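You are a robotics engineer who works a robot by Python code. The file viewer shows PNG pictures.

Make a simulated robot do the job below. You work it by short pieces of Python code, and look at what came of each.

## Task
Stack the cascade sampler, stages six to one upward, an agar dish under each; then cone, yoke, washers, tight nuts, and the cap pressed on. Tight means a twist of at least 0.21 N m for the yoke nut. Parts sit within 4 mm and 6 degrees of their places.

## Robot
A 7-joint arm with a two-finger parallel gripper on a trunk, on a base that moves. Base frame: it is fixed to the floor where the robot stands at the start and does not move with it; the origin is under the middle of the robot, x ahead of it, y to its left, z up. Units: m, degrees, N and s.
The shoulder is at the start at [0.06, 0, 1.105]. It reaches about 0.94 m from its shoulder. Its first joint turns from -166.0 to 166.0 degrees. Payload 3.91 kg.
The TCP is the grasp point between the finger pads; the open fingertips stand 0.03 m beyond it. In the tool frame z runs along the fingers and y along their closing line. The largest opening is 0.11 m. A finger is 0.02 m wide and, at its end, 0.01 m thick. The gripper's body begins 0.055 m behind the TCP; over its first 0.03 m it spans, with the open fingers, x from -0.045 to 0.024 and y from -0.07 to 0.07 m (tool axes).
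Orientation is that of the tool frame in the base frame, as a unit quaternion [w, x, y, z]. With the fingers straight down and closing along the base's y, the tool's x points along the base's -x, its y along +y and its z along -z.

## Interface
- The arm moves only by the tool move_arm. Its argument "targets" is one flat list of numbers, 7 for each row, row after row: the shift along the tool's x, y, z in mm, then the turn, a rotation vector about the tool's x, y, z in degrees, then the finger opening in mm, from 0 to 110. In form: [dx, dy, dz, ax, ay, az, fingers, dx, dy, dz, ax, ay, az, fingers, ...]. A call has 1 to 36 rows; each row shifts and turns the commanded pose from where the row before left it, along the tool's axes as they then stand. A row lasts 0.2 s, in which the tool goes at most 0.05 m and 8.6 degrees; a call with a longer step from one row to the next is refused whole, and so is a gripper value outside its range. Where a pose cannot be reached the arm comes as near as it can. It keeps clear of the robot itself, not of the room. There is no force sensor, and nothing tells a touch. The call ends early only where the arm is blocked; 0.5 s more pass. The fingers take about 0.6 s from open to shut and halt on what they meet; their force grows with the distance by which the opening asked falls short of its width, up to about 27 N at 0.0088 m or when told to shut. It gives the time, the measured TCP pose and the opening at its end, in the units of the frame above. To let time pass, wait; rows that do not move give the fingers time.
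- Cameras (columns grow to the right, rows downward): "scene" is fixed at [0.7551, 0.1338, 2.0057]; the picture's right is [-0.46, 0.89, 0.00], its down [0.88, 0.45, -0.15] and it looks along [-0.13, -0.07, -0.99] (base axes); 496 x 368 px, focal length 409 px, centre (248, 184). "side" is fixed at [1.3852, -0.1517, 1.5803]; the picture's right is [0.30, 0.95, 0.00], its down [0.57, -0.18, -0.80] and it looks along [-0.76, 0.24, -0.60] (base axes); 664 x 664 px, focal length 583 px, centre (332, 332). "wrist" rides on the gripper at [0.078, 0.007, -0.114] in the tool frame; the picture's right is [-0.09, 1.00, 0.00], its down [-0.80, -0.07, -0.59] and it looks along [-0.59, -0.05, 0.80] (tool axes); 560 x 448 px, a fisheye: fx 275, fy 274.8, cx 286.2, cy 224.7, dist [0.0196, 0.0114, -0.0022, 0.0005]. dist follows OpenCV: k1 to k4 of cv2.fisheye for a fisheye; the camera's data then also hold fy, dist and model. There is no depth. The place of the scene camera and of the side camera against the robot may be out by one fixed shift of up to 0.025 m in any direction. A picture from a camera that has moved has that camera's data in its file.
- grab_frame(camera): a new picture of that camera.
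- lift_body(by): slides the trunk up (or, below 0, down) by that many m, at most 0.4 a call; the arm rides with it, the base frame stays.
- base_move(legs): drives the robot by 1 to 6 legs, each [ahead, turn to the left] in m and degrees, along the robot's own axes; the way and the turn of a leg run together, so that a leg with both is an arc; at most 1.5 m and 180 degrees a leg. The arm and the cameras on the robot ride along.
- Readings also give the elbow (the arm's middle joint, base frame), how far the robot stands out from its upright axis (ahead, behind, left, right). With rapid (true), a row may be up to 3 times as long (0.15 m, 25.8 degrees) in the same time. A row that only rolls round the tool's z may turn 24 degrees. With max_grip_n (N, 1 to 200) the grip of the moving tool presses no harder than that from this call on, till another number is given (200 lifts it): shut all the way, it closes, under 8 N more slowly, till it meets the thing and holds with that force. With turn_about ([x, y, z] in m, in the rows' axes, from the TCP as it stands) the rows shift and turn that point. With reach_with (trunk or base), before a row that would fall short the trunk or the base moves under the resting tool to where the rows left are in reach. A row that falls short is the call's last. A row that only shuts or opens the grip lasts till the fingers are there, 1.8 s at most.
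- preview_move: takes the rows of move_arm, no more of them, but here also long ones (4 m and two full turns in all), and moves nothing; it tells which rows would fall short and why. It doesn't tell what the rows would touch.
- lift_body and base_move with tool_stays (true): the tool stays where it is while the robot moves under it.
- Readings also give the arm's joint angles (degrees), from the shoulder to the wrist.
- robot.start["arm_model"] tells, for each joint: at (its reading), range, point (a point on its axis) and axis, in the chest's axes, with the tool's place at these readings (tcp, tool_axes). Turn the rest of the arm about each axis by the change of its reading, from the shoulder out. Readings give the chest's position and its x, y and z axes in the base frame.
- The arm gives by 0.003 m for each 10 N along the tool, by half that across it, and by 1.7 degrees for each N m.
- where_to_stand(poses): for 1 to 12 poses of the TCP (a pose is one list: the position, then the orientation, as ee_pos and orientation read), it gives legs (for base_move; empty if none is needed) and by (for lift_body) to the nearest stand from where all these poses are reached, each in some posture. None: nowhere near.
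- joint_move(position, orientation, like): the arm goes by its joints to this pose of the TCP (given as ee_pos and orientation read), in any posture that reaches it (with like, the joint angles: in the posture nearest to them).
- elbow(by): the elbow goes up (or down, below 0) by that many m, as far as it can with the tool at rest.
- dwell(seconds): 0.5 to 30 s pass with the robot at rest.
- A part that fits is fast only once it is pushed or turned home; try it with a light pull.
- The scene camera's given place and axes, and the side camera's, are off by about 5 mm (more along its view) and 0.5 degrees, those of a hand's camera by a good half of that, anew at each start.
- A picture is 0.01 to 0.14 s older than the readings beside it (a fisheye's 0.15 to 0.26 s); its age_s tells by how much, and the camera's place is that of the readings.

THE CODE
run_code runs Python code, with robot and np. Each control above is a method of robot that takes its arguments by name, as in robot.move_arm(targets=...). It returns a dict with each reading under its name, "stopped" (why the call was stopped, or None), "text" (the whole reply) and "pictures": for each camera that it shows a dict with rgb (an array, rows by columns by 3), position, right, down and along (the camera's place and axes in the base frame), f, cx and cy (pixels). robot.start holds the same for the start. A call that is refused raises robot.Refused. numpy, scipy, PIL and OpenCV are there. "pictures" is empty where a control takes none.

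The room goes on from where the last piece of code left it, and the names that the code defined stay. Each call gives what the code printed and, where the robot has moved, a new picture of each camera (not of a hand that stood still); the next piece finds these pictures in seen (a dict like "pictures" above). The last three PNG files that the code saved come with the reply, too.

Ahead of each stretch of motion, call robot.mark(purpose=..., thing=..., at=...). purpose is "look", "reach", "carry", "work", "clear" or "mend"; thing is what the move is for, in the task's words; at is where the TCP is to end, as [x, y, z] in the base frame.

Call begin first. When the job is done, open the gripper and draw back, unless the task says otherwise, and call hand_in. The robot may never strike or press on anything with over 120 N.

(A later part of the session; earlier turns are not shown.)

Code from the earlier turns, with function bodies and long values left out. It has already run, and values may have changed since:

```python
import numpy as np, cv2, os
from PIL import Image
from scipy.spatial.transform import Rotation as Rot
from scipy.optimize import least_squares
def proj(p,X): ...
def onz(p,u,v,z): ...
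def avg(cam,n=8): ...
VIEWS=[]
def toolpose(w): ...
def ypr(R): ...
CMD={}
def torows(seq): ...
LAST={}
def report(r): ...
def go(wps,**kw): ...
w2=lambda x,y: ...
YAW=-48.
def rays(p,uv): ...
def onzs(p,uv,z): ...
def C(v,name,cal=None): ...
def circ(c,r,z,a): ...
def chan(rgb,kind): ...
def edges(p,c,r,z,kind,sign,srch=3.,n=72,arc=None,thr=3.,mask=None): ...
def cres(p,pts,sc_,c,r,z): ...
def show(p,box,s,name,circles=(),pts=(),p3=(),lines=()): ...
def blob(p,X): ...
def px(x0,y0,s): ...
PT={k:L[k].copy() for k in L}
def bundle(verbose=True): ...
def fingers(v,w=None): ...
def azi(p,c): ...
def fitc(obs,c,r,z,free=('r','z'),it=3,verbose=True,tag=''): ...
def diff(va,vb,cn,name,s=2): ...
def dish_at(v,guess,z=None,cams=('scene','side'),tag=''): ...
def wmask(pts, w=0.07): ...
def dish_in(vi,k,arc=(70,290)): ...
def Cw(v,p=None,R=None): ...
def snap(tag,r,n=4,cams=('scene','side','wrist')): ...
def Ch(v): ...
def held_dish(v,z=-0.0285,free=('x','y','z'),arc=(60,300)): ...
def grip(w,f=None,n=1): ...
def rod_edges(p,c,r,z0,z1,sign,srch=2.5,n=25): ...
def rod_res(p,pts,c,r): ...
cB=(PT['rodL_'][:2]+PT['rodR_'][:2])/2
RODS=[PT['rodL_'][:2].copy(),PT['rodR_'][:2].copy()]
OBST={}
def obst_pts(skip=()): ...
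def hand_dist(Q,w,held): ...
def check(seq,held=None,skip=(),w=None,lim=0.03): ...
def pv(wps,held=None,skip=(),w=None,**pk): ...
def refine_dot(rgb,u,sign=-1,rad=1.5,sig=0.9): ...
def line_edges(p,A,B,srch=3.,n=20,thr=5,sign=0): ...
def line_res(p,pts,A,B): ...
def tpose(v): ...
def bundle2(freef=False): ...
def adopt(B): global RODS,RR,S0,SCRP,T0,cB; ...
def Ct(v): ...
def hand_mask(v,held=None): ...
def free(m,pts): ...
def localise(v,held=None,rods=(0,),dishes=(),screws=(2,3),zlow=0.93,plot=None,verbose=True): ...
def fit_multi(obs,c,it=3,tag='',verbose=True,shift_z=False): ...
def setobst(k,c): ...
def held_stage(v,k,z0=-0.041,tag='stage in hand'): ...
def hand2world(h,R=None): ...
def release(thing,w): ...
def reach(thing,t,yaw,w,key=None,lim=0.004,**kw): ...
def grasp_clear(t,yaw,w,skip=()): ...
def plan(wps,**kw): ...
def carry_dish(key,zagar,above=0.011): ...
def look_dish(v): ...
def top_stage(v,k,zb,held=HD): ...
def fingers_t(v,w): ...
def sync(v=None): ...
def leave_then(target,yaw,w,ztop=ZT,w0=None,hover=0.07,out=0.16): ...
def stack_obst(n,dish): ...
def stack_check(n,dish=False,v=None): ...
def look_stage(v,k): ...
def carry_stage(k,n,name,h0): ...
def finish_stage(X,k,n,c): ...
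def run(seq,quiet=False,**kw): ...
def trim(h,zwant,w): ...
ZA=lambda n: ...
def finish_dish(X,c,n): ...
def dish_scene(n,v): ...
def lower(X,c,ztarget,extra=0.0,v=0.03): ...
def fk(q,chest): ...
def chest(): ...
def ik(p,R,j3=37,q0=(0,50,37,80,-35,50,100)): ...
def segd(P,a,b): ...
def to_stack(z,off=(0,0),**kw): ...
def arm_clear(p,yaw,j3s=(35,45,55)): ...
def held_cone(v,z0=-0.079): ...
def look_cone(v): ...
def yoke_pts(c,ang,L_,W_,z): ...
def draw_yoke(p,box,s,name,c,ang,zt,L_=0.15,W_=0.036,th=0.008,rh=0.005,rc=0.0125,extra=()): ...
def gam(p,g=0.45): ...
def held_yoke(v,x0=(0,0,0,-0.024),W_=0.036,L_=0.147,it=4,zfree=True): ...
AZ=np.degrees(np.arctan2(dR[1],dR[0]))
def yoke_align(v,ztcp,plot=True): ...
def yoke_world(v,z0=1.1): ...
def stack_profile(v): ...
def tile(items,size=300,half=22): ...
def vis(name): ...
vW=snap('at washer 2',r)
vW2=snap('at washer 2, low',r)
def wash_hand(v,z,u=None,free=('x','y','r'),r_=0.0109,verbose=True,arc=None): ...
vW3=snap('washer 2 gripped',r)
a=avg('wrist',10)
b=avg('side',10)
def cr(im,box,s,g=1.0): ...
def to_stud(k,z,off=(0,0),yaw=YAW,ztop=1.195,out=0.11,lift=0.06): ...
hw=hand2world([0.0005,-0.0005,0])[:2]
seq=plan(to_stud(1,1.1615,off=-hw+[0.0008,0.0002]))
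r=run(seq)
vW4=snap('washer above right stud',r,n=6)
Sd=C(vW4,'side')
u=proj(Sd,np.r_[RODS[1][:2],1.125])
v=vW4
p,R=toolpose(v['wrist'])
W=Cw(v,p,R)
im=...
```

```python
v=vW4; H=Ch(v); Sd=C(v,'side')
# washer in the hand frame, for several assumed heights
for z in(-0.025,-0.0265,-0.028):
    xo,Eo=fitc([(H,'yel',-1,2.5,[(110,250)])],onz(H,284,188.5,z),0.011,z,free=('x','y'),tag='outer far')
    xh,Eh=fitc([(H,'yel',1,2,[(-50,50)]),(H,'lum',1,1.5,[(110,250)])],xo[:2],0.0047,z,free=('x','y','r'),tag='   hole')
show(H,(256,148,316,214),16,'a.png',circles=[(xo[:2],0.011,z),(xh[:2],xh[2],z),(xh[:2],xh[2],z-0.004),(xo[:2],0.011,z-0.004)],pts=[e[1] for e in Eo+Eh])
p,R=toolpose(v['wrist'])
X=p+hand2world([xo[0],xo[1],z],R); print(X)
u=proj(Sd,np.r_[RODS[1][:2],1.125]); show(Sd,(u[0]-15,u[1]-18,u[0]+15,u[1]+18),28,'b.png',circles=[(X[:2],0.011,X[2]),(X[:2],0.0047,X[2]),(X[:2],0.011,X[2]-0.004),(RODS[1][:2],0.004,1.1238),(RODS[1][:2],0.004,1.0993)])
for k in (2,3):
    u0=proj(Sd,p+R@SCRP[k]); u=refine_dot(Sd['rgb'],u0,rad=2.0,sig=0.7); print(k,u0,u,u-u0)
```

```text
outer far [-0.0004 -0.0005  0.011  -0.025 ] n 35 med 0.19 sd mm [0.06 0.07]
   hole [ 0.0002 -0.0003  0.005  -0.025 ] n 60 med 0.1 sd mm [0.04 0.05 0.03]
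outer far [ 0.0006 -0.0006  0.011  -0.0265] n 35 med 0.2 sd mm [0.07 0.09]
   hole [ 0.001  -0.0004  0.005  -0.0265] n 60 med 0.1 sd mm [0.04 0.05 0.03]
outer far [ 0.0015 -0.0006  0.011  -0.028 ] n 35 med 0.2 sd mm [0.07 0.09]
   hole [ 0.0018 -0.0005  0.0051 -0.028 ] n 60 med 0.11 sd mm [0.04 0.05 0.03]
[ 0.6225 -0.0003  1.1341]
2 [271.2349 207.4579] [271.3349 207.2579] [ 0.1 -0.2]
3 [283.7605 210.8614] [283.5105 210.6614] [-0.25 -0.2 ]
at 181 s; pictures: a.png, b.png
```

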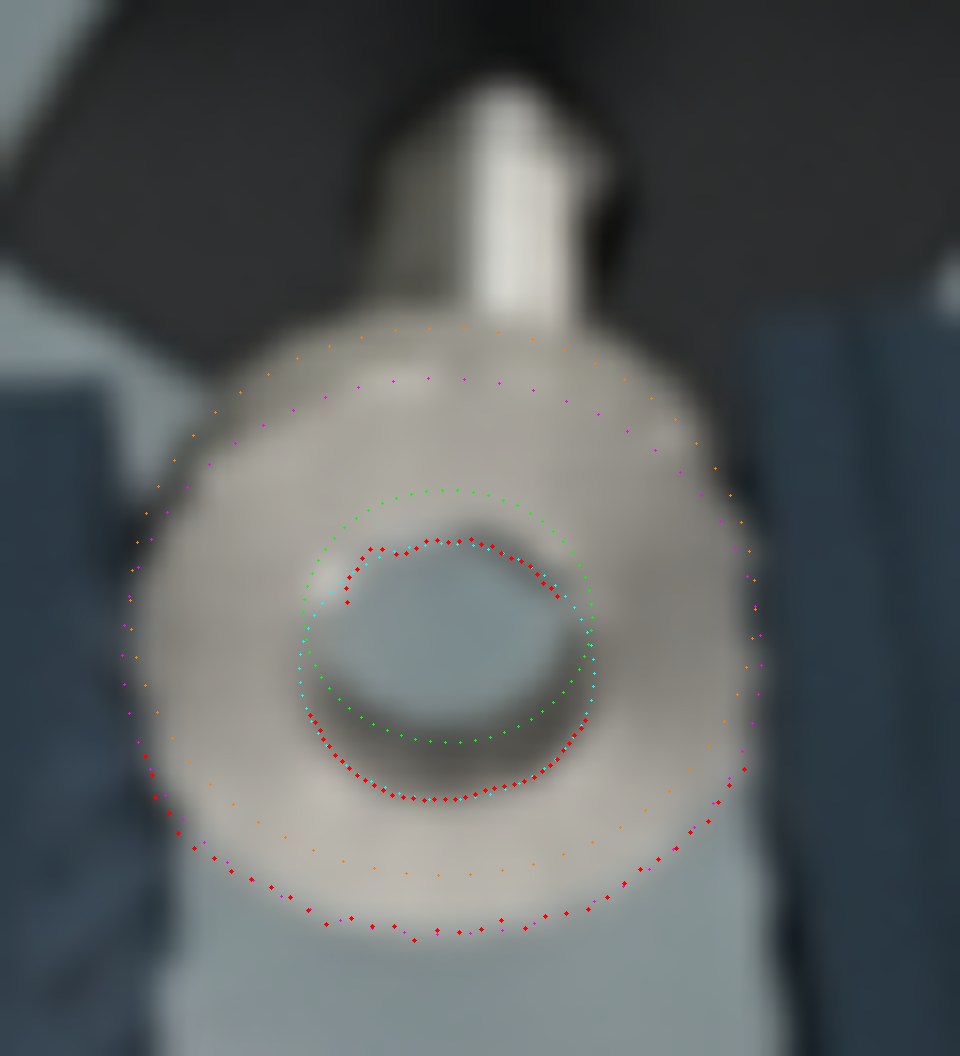

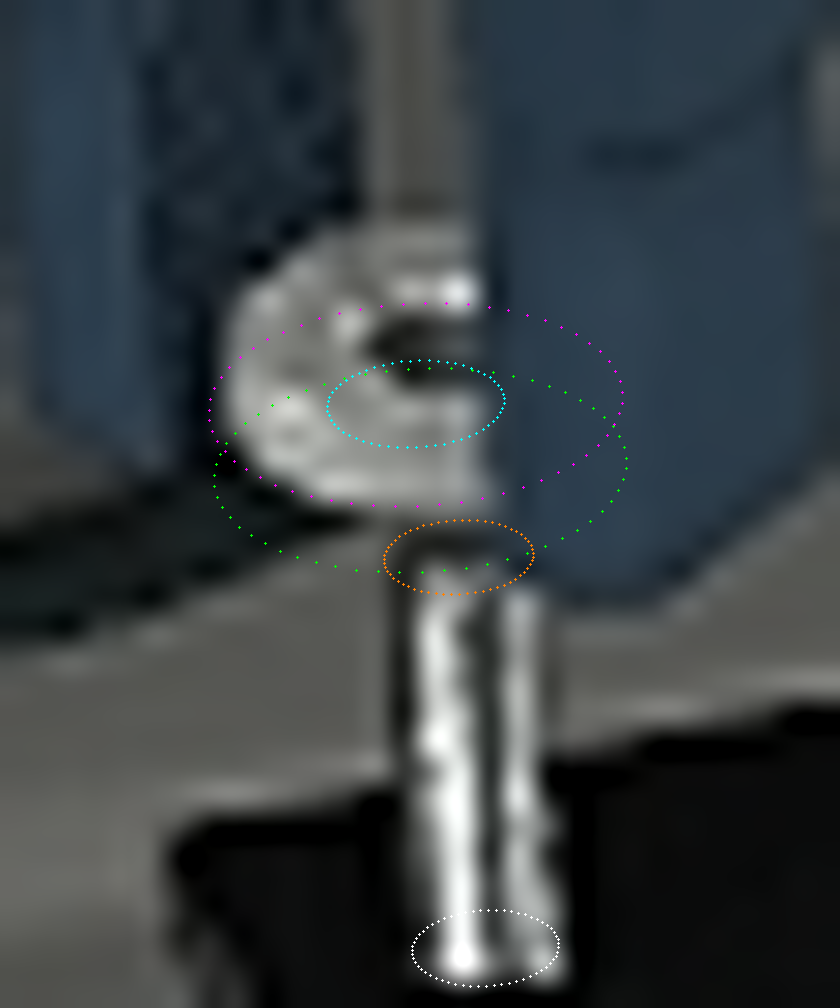

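```python
uA=np.array([np.cos(np.radians(AZ)),np.sin(np.radians(AZ))]); nA=np.array([uA[1],-uA[0]])
def yoke_lines(y):
    # y: centre x, y, angle, length, width, top z
    u=np.array([np.cos(y[2]),np.sin(y[2])]); n=np.array([u[1],-u[0]]); c=y[:2]
    P=lambda a,b:np.r_[c+a*y[3]/2*u+b*y[4]/2*n,y[5]]
    return {'front':(P(-1,1),P(1,1)),'back':(P(-1,-1),P(1,-1)),'right':(P(-1,-1),P(-1,1)),'left':(P(1,-1),P(1,1))}
def yoke_obs(W,y,m,srch=3):
    out=[]
    for k,(A,B) in yoke_lines(y).items():
        # the silhouette is the lower edge where the camera stands outside that face
        mid=(A+B)/2; o=mid[:2]-y[:2]; o/=np.linalg.norm(o); dz=-0.006 if (W['position'][:2]-mid[:2])@o>0 else 0.0
        A=A+[0,0,dz];B=B+[0,0,dz]; A_,B_=A+0.04*(B-A),B-0.04*(B-A)
        e=line_edges(W,A_,B_,srch=srch,n=50 if k in('front','back') else 14,thr=10)
        e=e[(e[:,0]>3)&(e[:,0]<556)&(e[:,1]>3)&(e[:,1]<440)]
        if len(e): e=e[free(m,e)]
        if len(e)>2: out.append((k,dz,e))
    return out
def yoke_res(W,y,obs):
    L=yoke_lines(y); return [line_res(W,e,L[k][0]+[0,0,dz],L[k][1]+[0,0,dz]) for k,dz,e in obs]
# joint fit of the yoke, the neck and the hand's poses over the views 64 and now
vs=[VIEWS[64],vW4]; helds=[None,(0.011,0.024,0.03)]
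P0=[toolpose(v_['wrist']) for v_ in vs]; MS=[hand_mask(v_,h) for v_,h in zip(vs,helds)]
g=np.r_[cB+[0.001,0],np.radians(AZ),0.147,0.036,1.0993,cB+[0.002,0],0.0077,np.zeros(12)]; g0=g.copy()
def poses(g): return [(P0[i][0]+g[9+6*i:12+6*i],Rot.from_rotvec(g[12+6*i:15+6*i]).as_matrix()@P0[i][1]) for i in range(len(vs))]
for it,sr in enumerate((5,3,2,2)):
    OB=[]
    for i,(v_,(p,R)) in enumerate(zip(vs,poses(g))):
        W=Cw(v_,p,R); o={'y':yoke_obs(W,g[:6],MS[i],sr)}
        o['neck']=edges(W,g[6:8],g[8],1.1203,'lum',1,min(sr,3),n=48,thr=8)[:2]
        o['st']=[]
        for k in (0,1):
            e=rod_edges(W,RODS[k][:2],0.004,1.102,1.121,1,srch=min(sr,3),n=12); e=e[(e[:,1]>3)&(e[:,1]<440)]; e=e[free(MS[i],e)] if len(e) else e
            if i==1 and k==1:
                e=rod_edges(W,RODS[k][:2],0.004,1.101,1.106,1,srch=2,n=8)
            if len(e): o['st'].append((k,e))
        o['top']=edges(W,RODS[0][:2],0.0031,1.1238,'lum',-1,min(sr,3),n=24,thr=6)[:2] if i==0 else None
        o['scr']=[(k,refine_dot(v_['side']['rgb'],proj(C(v_,'side'),p+R@SCRP[k]),rad=1.5,sig=0.7)) for k in (2,3)] if i==1 else []
        OB.append(o)
    def f(g,parts=False):
        out=[]
        for i,(v_,(p,R)) in enumerate(zip(vs,poses(g))):
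            W=Cw(v_,p,R); o=OB[i]
            out+=yoke_res(W,g[:6],o['y'])+[cres(W,*o['neck'],g[6:8],g[8],1.1203)]+[rod_res(W,e,RODS[k][:2],0.004) for k,e in o['st']]
            if o['top'] is not None: out.append(cres(W,*o['top'],RODS[0][:2],0.0031,1.1238))
            out+=[(proj(C(v_,'side'),p+R@SCRP[k])-u)*2 for k,u in o['scr']]
        if parts: return out
        return np.concatenate(out+[(g-g0)/np.r_[.001,.001,.01,.002,.001,.0005,.001,.001,.0005,[.003]*3,[.004]*3,[.003]*3,[.004]*3]*0.5])
    s_=least_squares(f,g,loss='cauchy',f_scale=.5,x_scale=1e-3); g=s_.x
print('yoke',g[:2]-cB,np.degrees(g[2]),g[3:6],'neck',g[6:8]-cB,g[8]); print([(len(a),round(float(np.median(a)),2),round(float(np.median(np.abs(a))),2)) for a in f(g,True)])
for i,(p,R) in enumerate(poses(g)): print(p,(p-P0[i][0])*1000,(p-vs[i]['cp'])*1000,ypr(R))
p,R=poses(g)[1]; W=Cw(vW4,p,R); YK=g[:6].copy(); NECK=g[6:9].copy()
obs=[(W,'yel',-1,2.5,[(110,250)]),(W,'lum',1,1.5,[(110,250)])]
X=p+hand2world([0,-0.0004,-0.0248],R)
for z in (1.136,1.137,1.138,1.139):
    c=onz(W,*proj(H,np.array([0.0002,-0.0003,-0.025])),z); print(z,(c[:2]-RODS[1][:2])*1000,proj(Sd,c))
show(W,(230,0,450,220),6,'a.png',circles=[(RODS[0][:2],0.004,1.1238),(RODS[1][:2],0.004,1.1238),(g[6:8],g[8],1.1203),(RODS[0][:2],0.004,1.0993),(RODS[1][:2],0.004,1.0993)],pts=[e for k,dz,e in OB[1]['y']]+[e for k,e in OB[1]['st']])
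c=onz(W,*proj(H,np.array([0.0002,-0.0003,-0.025])),1.138)
u=proj(Sd,np.r_[RODS[1][:2],1.125]); show(Sd,(u[0]-15,u[1]-18,u[0]+15,u[1]+18),28,'b.png',circles=[(c[:2],0.0107,c[2]),(c[:2],0.0047,c[2]),(c[:2],0.0107,c[2]-0.004),(RODS[1][:2],0.004,1.1238),(RODS[1][:2],0.004,1.0993)])
```

```text
yoke [-0.0002 -0.    ] 93.0453868664552 [0.147  0.0339 1.1022] neck [0.0012 0.0022] 0.007633009263657714
[(39, 0.05, 0.14), (39, -0.07, 0.1), (14, -0.01, 0.05), (48, -0.05, 0.11), (24, 0.36, 0.4), (11, 0.6, 0.6), (39, -0.08, 0.09), (44, 0.08, 0.2), (4, 0.0, 0.06), (48, 0.05, 0.11), (12, -0.11, 0.11), (13, 0.45, 0.45), (2, -0.01, 0.12), (2, 0.2, 0.24)]
[0.6158 0.0607 1.1196] [-2.4798  0.1901 -5.1006] [-1.5371 -0.4738 -4.6443] [-86.9384  -0.3691  -0.8662]
[0.6198 0.003  1.1613] [-2.3008  1.7804 -0.8262] [-2.4907  0.4725 -0.2189] [-49.0713   0.3465   0.1067]
1.136 [-1.7237  1.0486] [270.832  251.6323]
1.137 [-2.0435  1.503 ] [271.0417 250.8993]
1.138 [-2.3634  1.9575] [271.2515 250.1659]
1.139 [-2.6833  2.4119] [271.4614 249.432 ]
at 181 s; pictures: a.png, b.png
```

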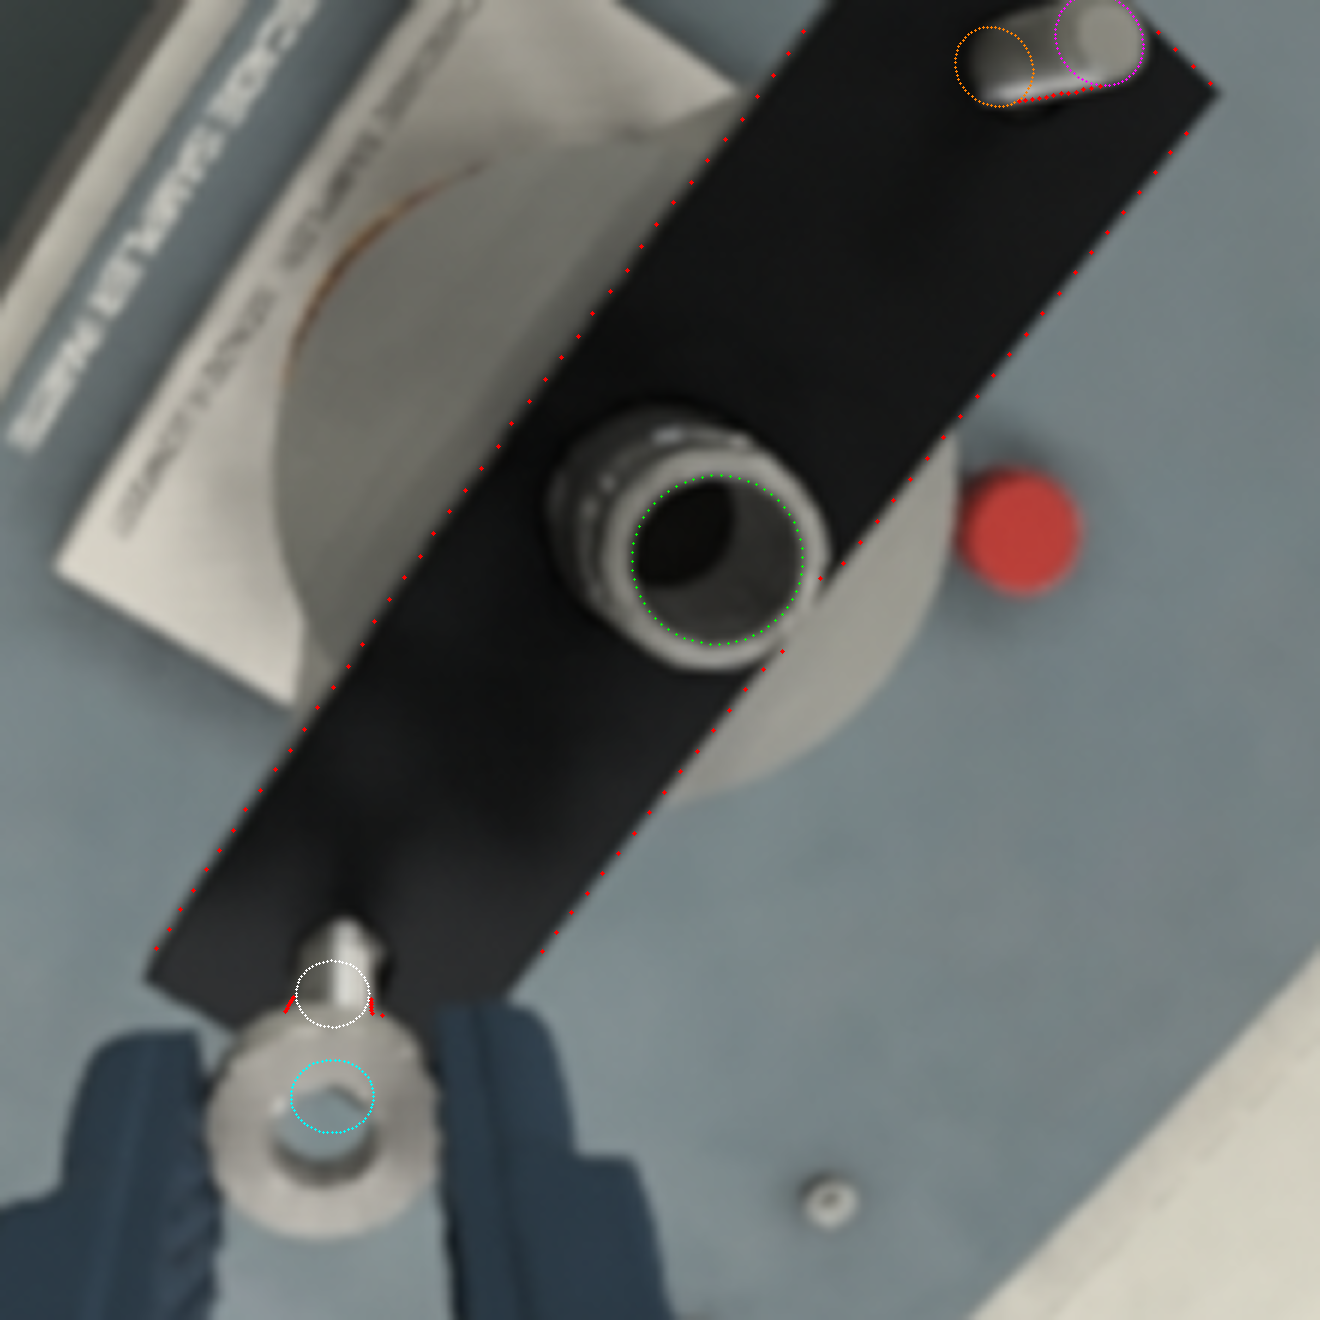

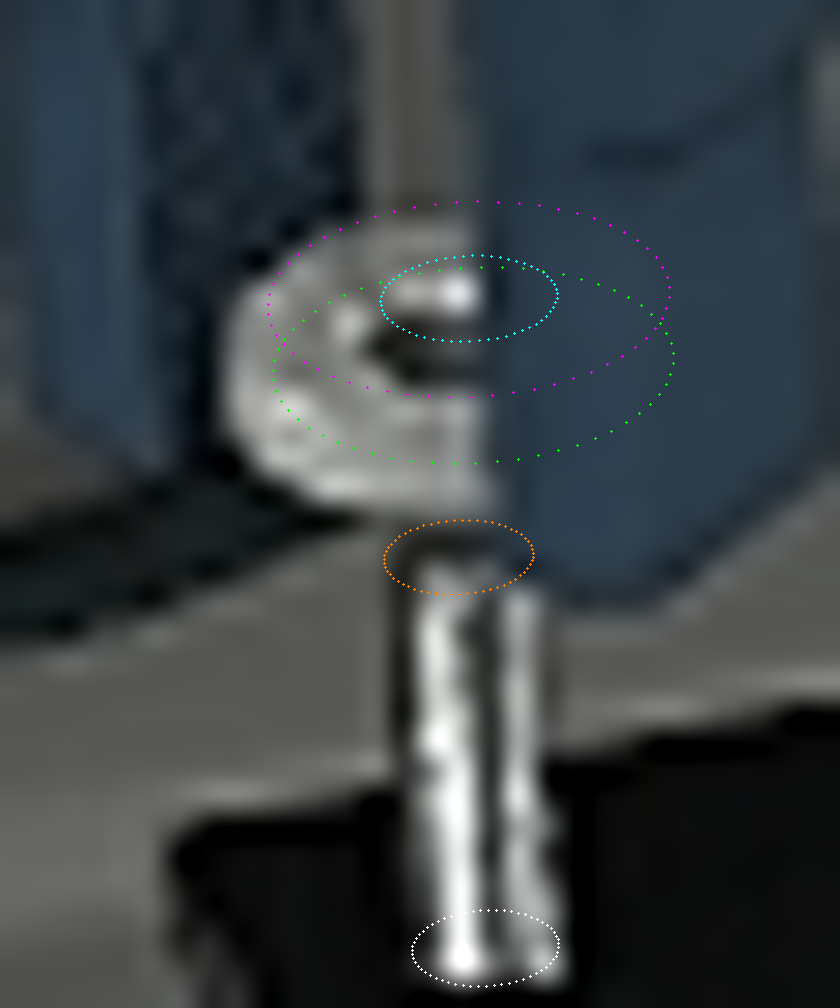

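```python
here=CMD['p'].copy(); d=np.array([0.0,0.0013,-0.0072])
r=go([(here+d*[1,1,0.4],None,None),(here+d,None,None)],v=0.03,acc=0.3)
vW5=snap('washer at right stud top',r,n=8)
Image.fromarray(cr(vW5['wrist']['rgb'],(256,148,316,214),16,0.8)).save('a.png')
Sd=C(vW5,'side'); u=proj(Sd,np.r_[RODS[1][:2],1.125]); c=np.r_[RODS[1][:2],1.131]
show(Sd,(u[0]-15,u[1]-18,u[0]+15,u[1]+18),28,'b.png',circles=[(c[:2],0.0108,c[2]),(c[:2],0.0047,c[2]),(c[:2],0.0108,c[2]-0.005)])
```

```text
t 182.0 cmd [0.6223 0.0038 1.1543] [-48.   0.   0.] | cam-derived [0.6215 0.0033 1.1564] [-47.97   0.07  -0.18] | read [0.6209, 0.0039, 1.1565] w 0.0201 j [49.9, 4.9, 47.3, 112.8, -4.0, 64.1, 51.2] chest z 1.1049
at 182 s; pictures: scene, wrist, side, a.png, b.png
```

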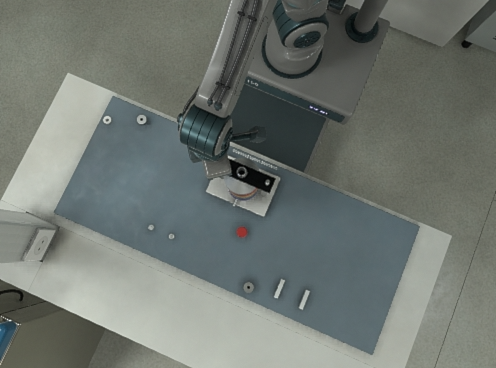

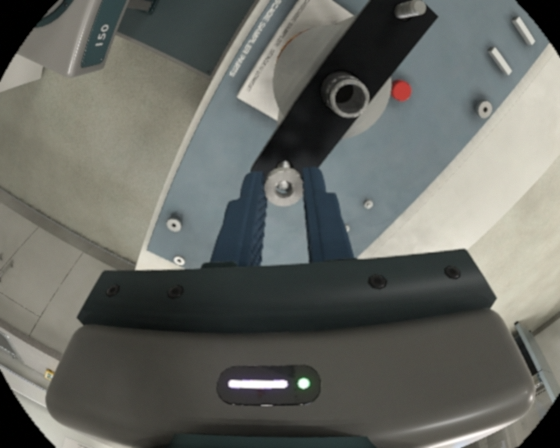

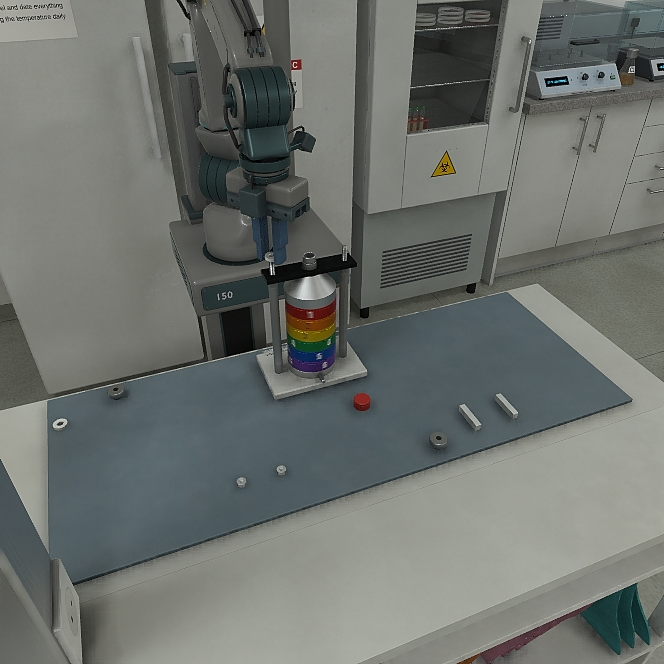

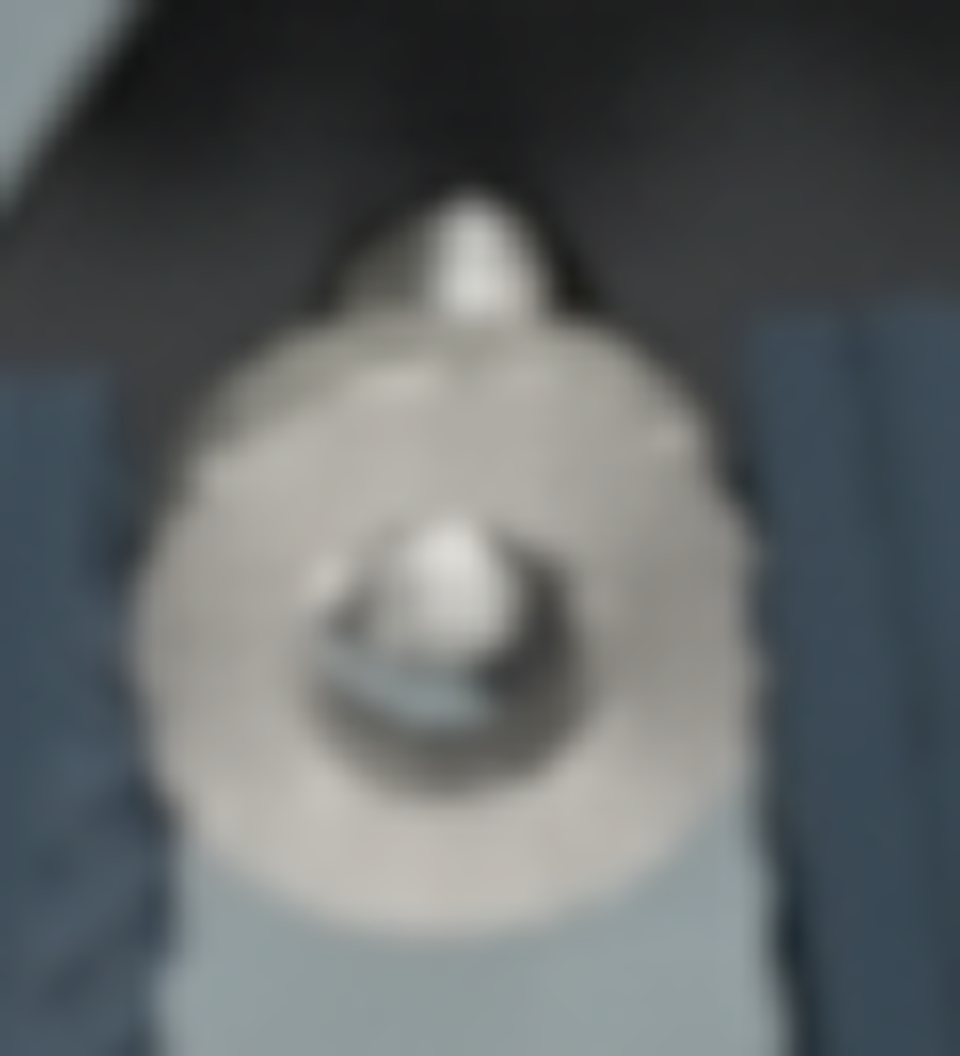

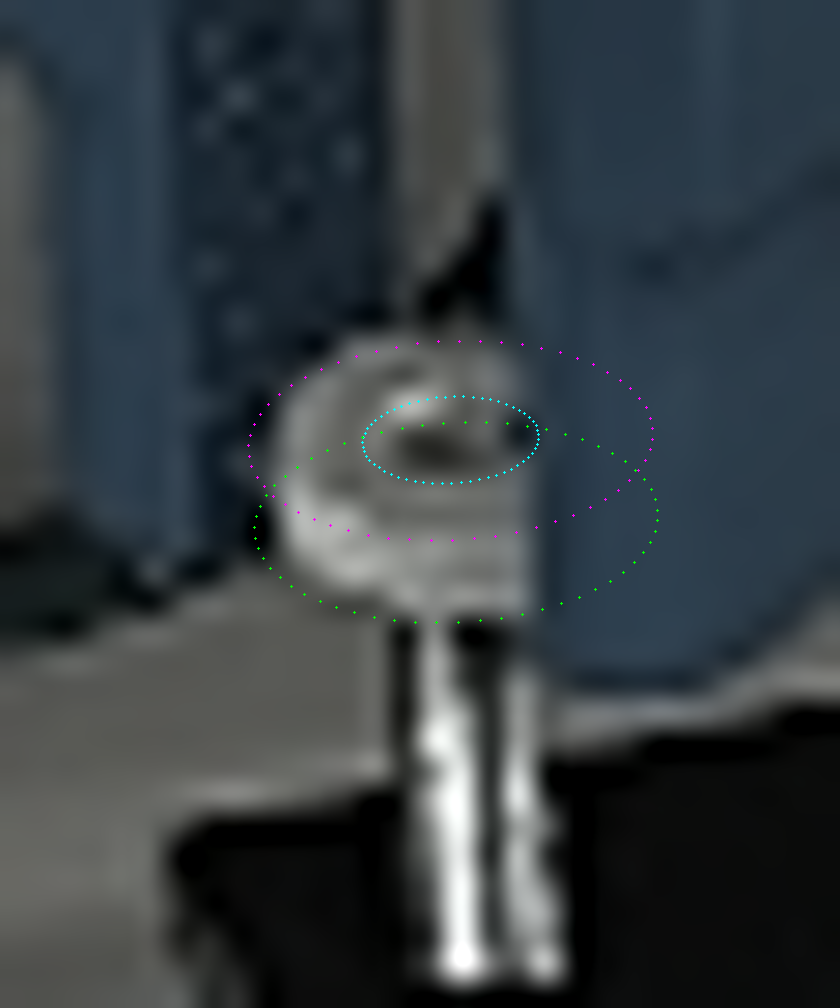

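```python
here=CMD['p'].copy(); d=np.array([0.0003,-0.0008,-0.0075])
r=go([(here+d*[1,1,0.25],None,None),(here+d,None,None)],v=0.025,acc=0.3)
vW6=snap('washer started',r,n=6)
Image.fromarray(cr(vW6['wrist']['rgb'],(256,148,316,214),14,0.8)).save('a.png')
Sd=C(vW6,'side'); u=proj(Sd,np.r_[RODS[1][:2],1.12]); c=np.r_[RODS[1][:2],1.124]
show(Sd,(u[0]-15,u[1]-18,u[0]+15,u[1]+18),24,'b.png',circles=[(c[:2],0.0108,c[2]),(c[:2],0.0047,c[2]),(c[:2],0.0108,c[2]-0.005)])
```

```text
t 183.1 cmd [0.6226 0.003  1.1468] [-48.   0.   0.] | cam-derived [0.6227 0.002  1.1496] [-48.01  -0.01  -0.14] | read [0.6215, 0.0035, 1.1485] w 0.0197 j [49.6, 5.5, 47.1, 113.6, -4.6, 62.9, 51.6] chest z 1.1048
at 183 s; pictures: scene, wrist, side, a.png, b.png
```

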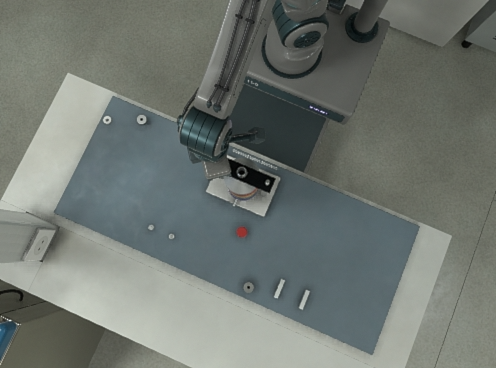

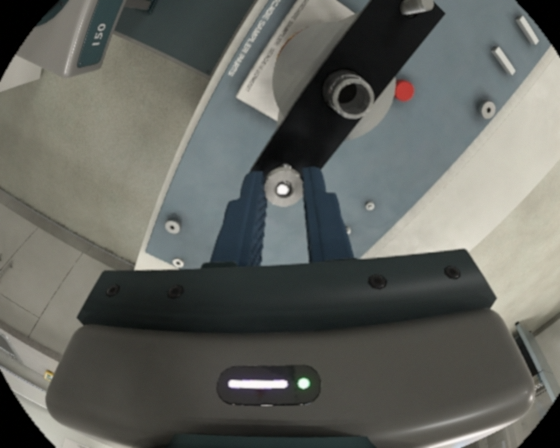

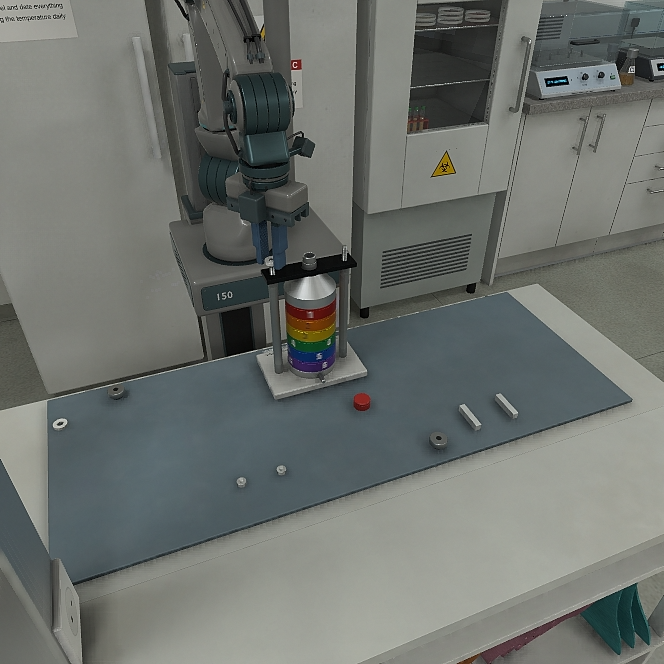

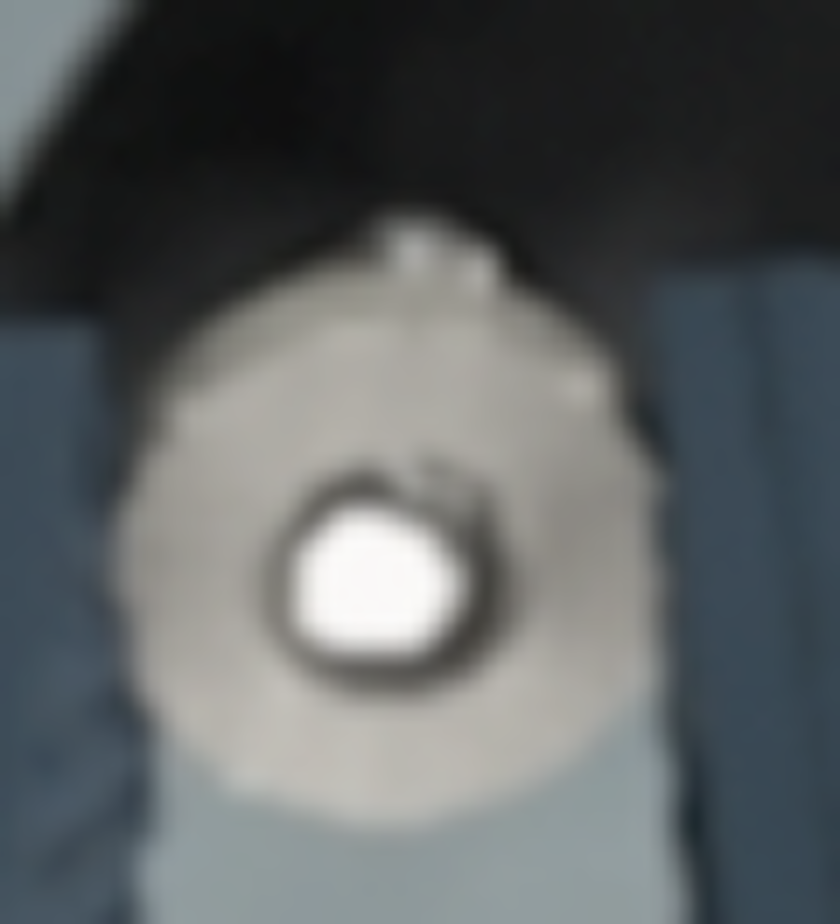

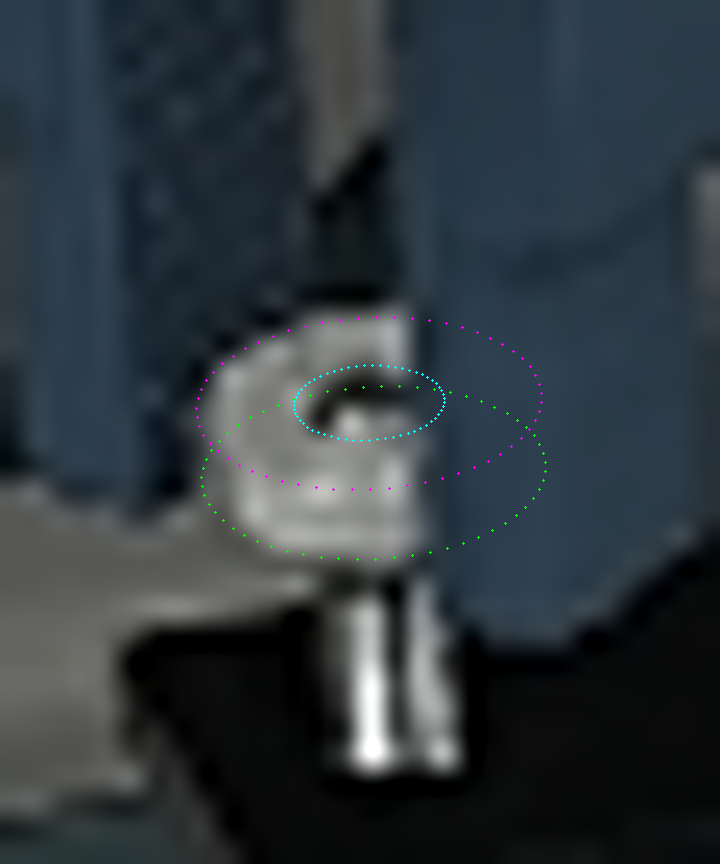

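```python
here=CMD['p'].copy(); d=np.array([-0.0002,-0.0003,-0.0162])
r=go([(here+d,None,None)],v=0.04,acc=0.3)
vW7=snap('washer down',r,n=4)
r=release('washer',33)
vW8=snap('washer released',r,n=6); report(r)
Image.fromarray(np.hstack([cr(v_['wrist']['rgb'],(246,148,326,224),9,0.8) for v_ in (vW7,vW8)])).save('a.png')
u=proj(Sd,np.r_[RODS[1][:2],1.11]).astype(int)
Image.fromarray(np.hstack([cr(v_['side']['rgb'],(u[0]-20,u[1]-20,u[0]+20,u[1]+20),18,0.7) for v_ in (vW7,vW8)])).save('b.png')
```

```text
t 184.0 cmd [0.6224 0.0027 1.1306] [-48.   0.   0.] | cam-derived [0.6224 0.0015 1.1326] [-47.96   0.06  -0.17] | read [0.622, 0.0032, 1.1322] w 0.0197 j [52.3, 7.3, 50.8, 115.2, -6.7, 60.5, 53.8] chest z 1.1044
t 184.6 cmd [0.6224 0.0027 1.1306] [-48.   0.   0.] | cam-derived [0.6225 0.0015 1.1324] [-47.95   0.06  -0.05] | read [0.6221, 0.0033, 1.132] w 0.0328 j [52.4, 7.3, 50.7, 115.3, -6.6, 60.4, 53.6] chest z 1.1044
at 185 s; pictures: scene, wrist, side, a.png, b.png
```

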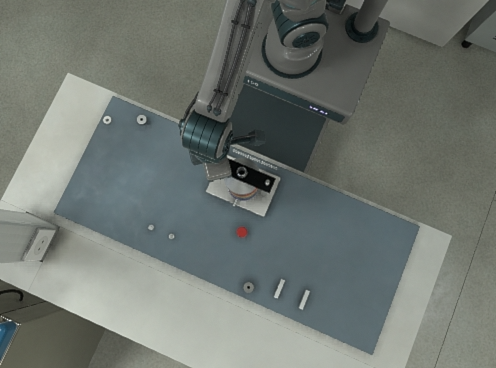

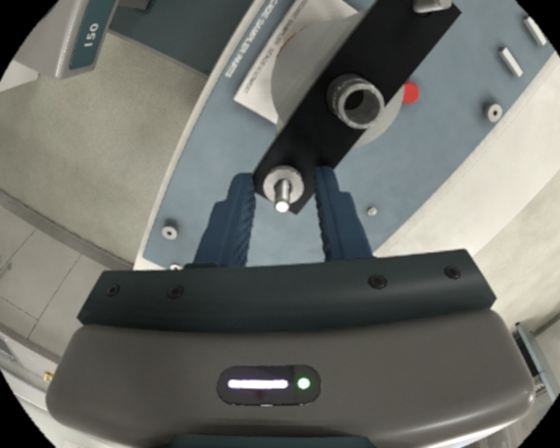

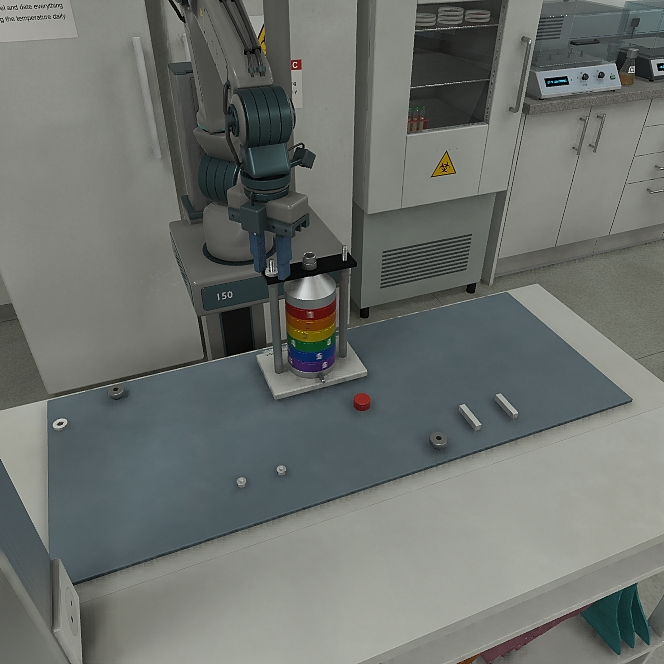

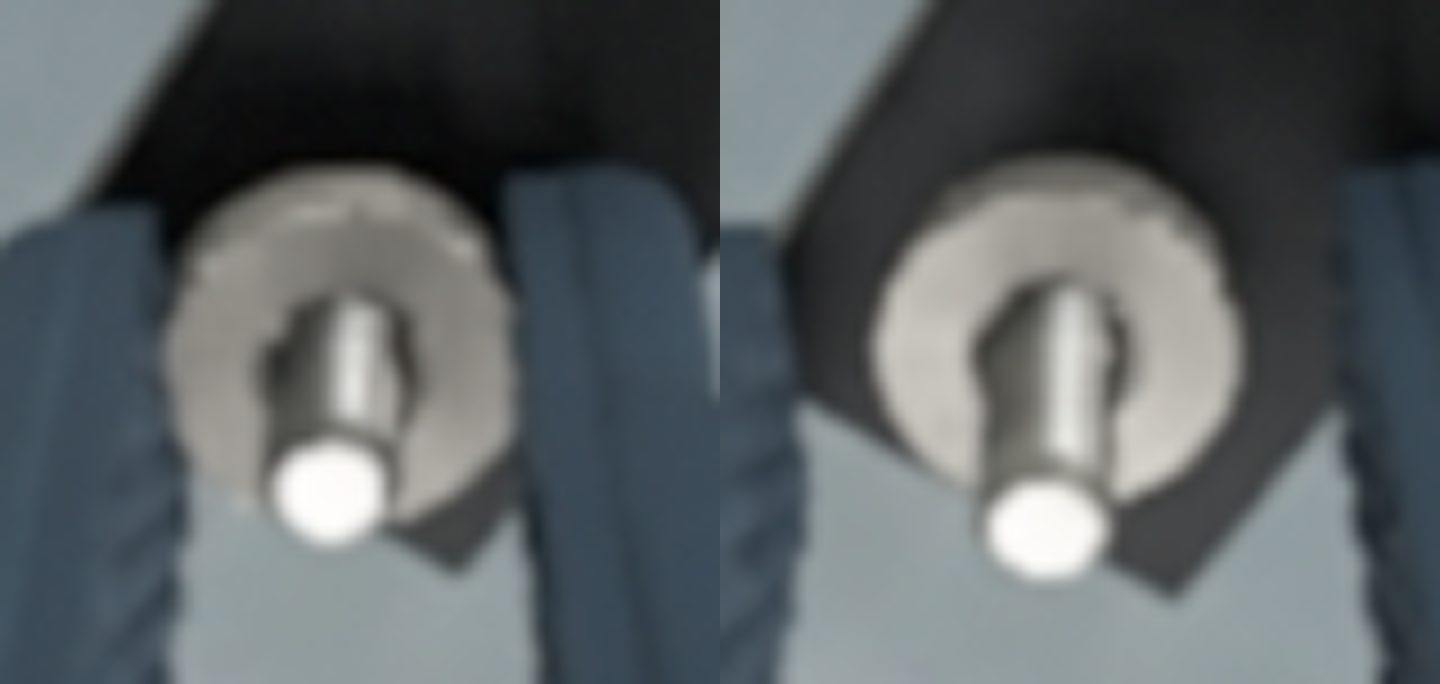

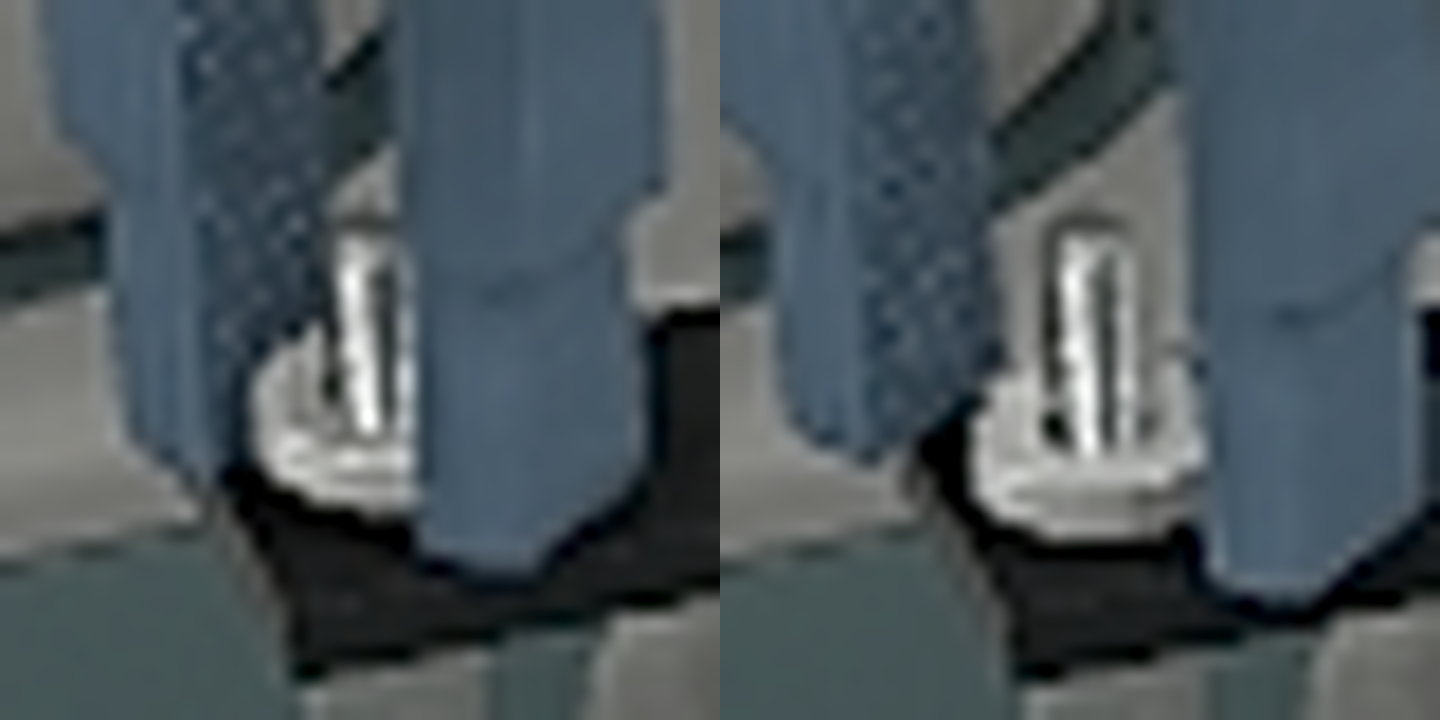

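```python
for v_ in VIEWS[-8:]: print(v_['tag'],[(c,v_[c].get('age_s')) for c in('side','wrist')])
print(seen['wrist'].keys(), seen['wrist'].get('age_s'))
g_=robot.grab_frame(camera='wrist'); print(g_['text'][:600])
a=g_['pictures']['wrist']['rgb']
def stud_blob(im):
    sub=chan(im,'lum')[190:220,270:300]; m=sub>0.9*sub.max(); nl,lab,st,cen=cv2.connectedComponentsWithStats(m.astype(np.uint8)); k=1+st[1:,4].argmax(); return cen[k]+[270,190],st[k,4]
print(stud_blob(a),stud_blob(seen['wrist']['rgb']),stud_blob(vW8['wrist']['rgb']),stud_blob(vW7['wrist']['rgb']))
print(LAST['r']['pictures'].keys())
```

```text
at washer 2 [('side', 0.085), ('wrist', 0.215)]
at washer 2, low [('side', 0.053), ('wrist', 0.216)]
washer 2 gripped [('side', 0.054), ('wrist', 0.218)]
washer above right stud [('side', 0.058), ('wrist', 0.221)]
washer at right stud top [('side', 0.092), ('wrist', 0.222)]
washer started [('side', 0.077), ('wrist', 0.207)]
washer down [('side', 0.094), ('wrist', 0.225)]
washer released [('side', 0.095), ('wrist', 0.226)]
dict_keys(['position', 'right', 'down', 'along', 'f', 'cx', 'cy', 'fy', 'dist', 'model', 'age_s', 'rgb']) 0.226
taken
(array([281.5373, 206.4478]), np.int32(67)) (array([281.6071, 206.5357]), np.int32(84)) (array([281.5, 206.5]), np.int32(68)) (array([282.197 , 202.4394]), np.int32(66))
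dict_keys([])
at 185 s; pictures: none, as the robot has not moved
```

```python
def shift(a,b,u,h=16):
    A=chan(a,'lum').astype(np.float32)[u[1]-h:u[1]+h,u[0]-h:u[0]+h]; B=chan(b,'lum').astype(np.float32)[u[1]-h:u[1]+h,u[0]-h:u[0]+h]
    M=np.eye(2,3,dtype=np.float32)
    try: cc,M=cv2.findTransformECC(A,B,M,cv2.MOTION_TRANSLATION,(3,100,1e-6),None,3)
    except Exception as e: return None
    return M[:,2].round(2)
for n,u in dict(neck=(358,104),nutB=(494,112),nutA=(169,232),k=(372,210),yokec=(450,18),plate=(240,100),robot=(88,40),sup=(510,62)).items():
    print(n,shift(vW7['wrist']['rgb'],vW8['wrist']['rgb'],u))
W=Cw(vW8); W2=Cw(vW8,vW8['cp']+[0,0,0.001],vW8['cR']); W3=Cw(vW8,vW8['cp']+hand2world([0.001,0,0]),vW8['cR'])
for n,X in dict(neck=np.r_[cB,1.12],nutB=PT['nutB'],nutA=PT['nutA'],stud=np.r_[RODS[1][:2],1.1238]).items(): print(n,'per mm down',(proj(W,X)-proj(W2,X)).round(2),'per mm back',(proj(W,X)-proj(W3,X)).round(2))
```

```text
neck [0.84 1.8 ]
nutB [1.43 0.28]
nutA [-0.76  0.83]
k None
yokec [ 4.02 -0.37]
plate [-0.74  0.05]
robot [-2.13 -0.32]
sup [ 1.74 -0.03]
neck per mm down [0.55 0.48] per mm back [-0.01  2.29]
nutB per mm down [0.41 0.2 ] per mm back [-0.12  0.66]
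nutA per mm down [-0.19  0.38] per mm back [0.2  0.47]
stud per mm down [-0.03  1.13] per mm back [0.2  1.73]
at 185 s; pictures: none, as the robot has not moved
```

```python
def goh(wps,hold=1,**kw):
    pk={k:kw.pop(k) for k in('v','om','blend','acc') if k in kw}
    seq=plan(wps,**pk); return run(seq+[seq[-1]]*hold,**kw)
def from_stud(thing,t,yaw,w,ztop=1.19,out=0.10,hover=0.05,rise=None):
    here=CMD['p'].copy(); t=np.array(t,float); d=t[:2]-here[:2]; dist=np.linalg.norm(d); u=d/dist; y0=ypr(CMD['R'])[0]
    wp=[([here[0],here[1],ztop],y0,None),([*(here[:2]+u*min(out,dist)),ztop],y0+((yaw-y0+180)%360-180)*0.4,w),([t[0],t[1],t[2]+hover],yaw,w),(t,yaw,w)]
    seq=plan(wp); seq+=[seq[-1]]; check(seq)
    pr=robot.preview_move(targets=torows(seq[:36]))['text']; print(len(seq),pr); assert 'every row' in pr
    return seq
Sd=C(vW8,'side'); Sc=C(vW8,'scene')
x,E=fitc([(Sd,'lum',-1,2,(70,290)),(Sc,'lum',-1,2,None)],PT['w1'],0.011,0.891,free=('x','y','r'),tag='w1')
t=np.array([x[0]+0.0023,x[1]+0.0003,0.9176]); print(grasp_clear(t,YAW,36,skip=('w1',)))
seq=from_stud('washer',t,YAW,36)
robot.mark(purpose='reach',thing='second washer',at=list(map(float,t)))
r=run(seq)
vX=snap('at washer 1',r)
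H=Ch(vX)
for z in(-0.025,-0.027): x=wash_hand(vX,z)
show(H,(220,140,360,230),8,'a.png',circles=[(x[:2],x[2],x[3])])
Sd=C(vX,'side'); u=proj(Sd,t-[0,0,0.02]); show(Sd,(u[0]-30,u[1]-25,u[0]+30,u[1]+25),14,'b.png')
```

```text
w1 [ 0.6284 -0.3572  0.011   0.891 ] n 127 med 0.1 sd mm [0.13 0.1  0.08]
[]
clearances mm: [(('w1', 'fing'), np.float64(2.8), [0.631, -0.357, 0.922]), (('yoke', 'fing'), np.float64(5.6), [0.622, 0.003, 1.135]), (('rods', 'fing'), np.float64(11.1), [0.622, 0.003, 1.14]), (('stack', 'fing'), np.float64(24.0), [0.622, 0.003, 1.135])]
16 every row is in reach
t 187.9 cmd [ 0.6307 -0.3569  0.9176] [-48.   0.   0.] | cam-derived [ 0.6309 -0.358   0.9188] [-47.83   0.28  -0.  ] | read [0.6291, -0.3574, 0.918] w 0.0362 j [66.0, 45.5, 27.2, 96.3, -27.4, 45.3, 26.1] chest z 1.1041
washer in hand [-0.0032  0.0007  0.0086 -0.025 ] n 36 med 1.12 sd mm [0.13 0.11 0.09]
washer in hand [-0.0051 -0.0008  0.0103 -0.027 ] n 72 med 0.13 sd mm [0.05 0.04 0.03]
at 188 s; pictures: scene, wrist, side, a.png, b.png
```

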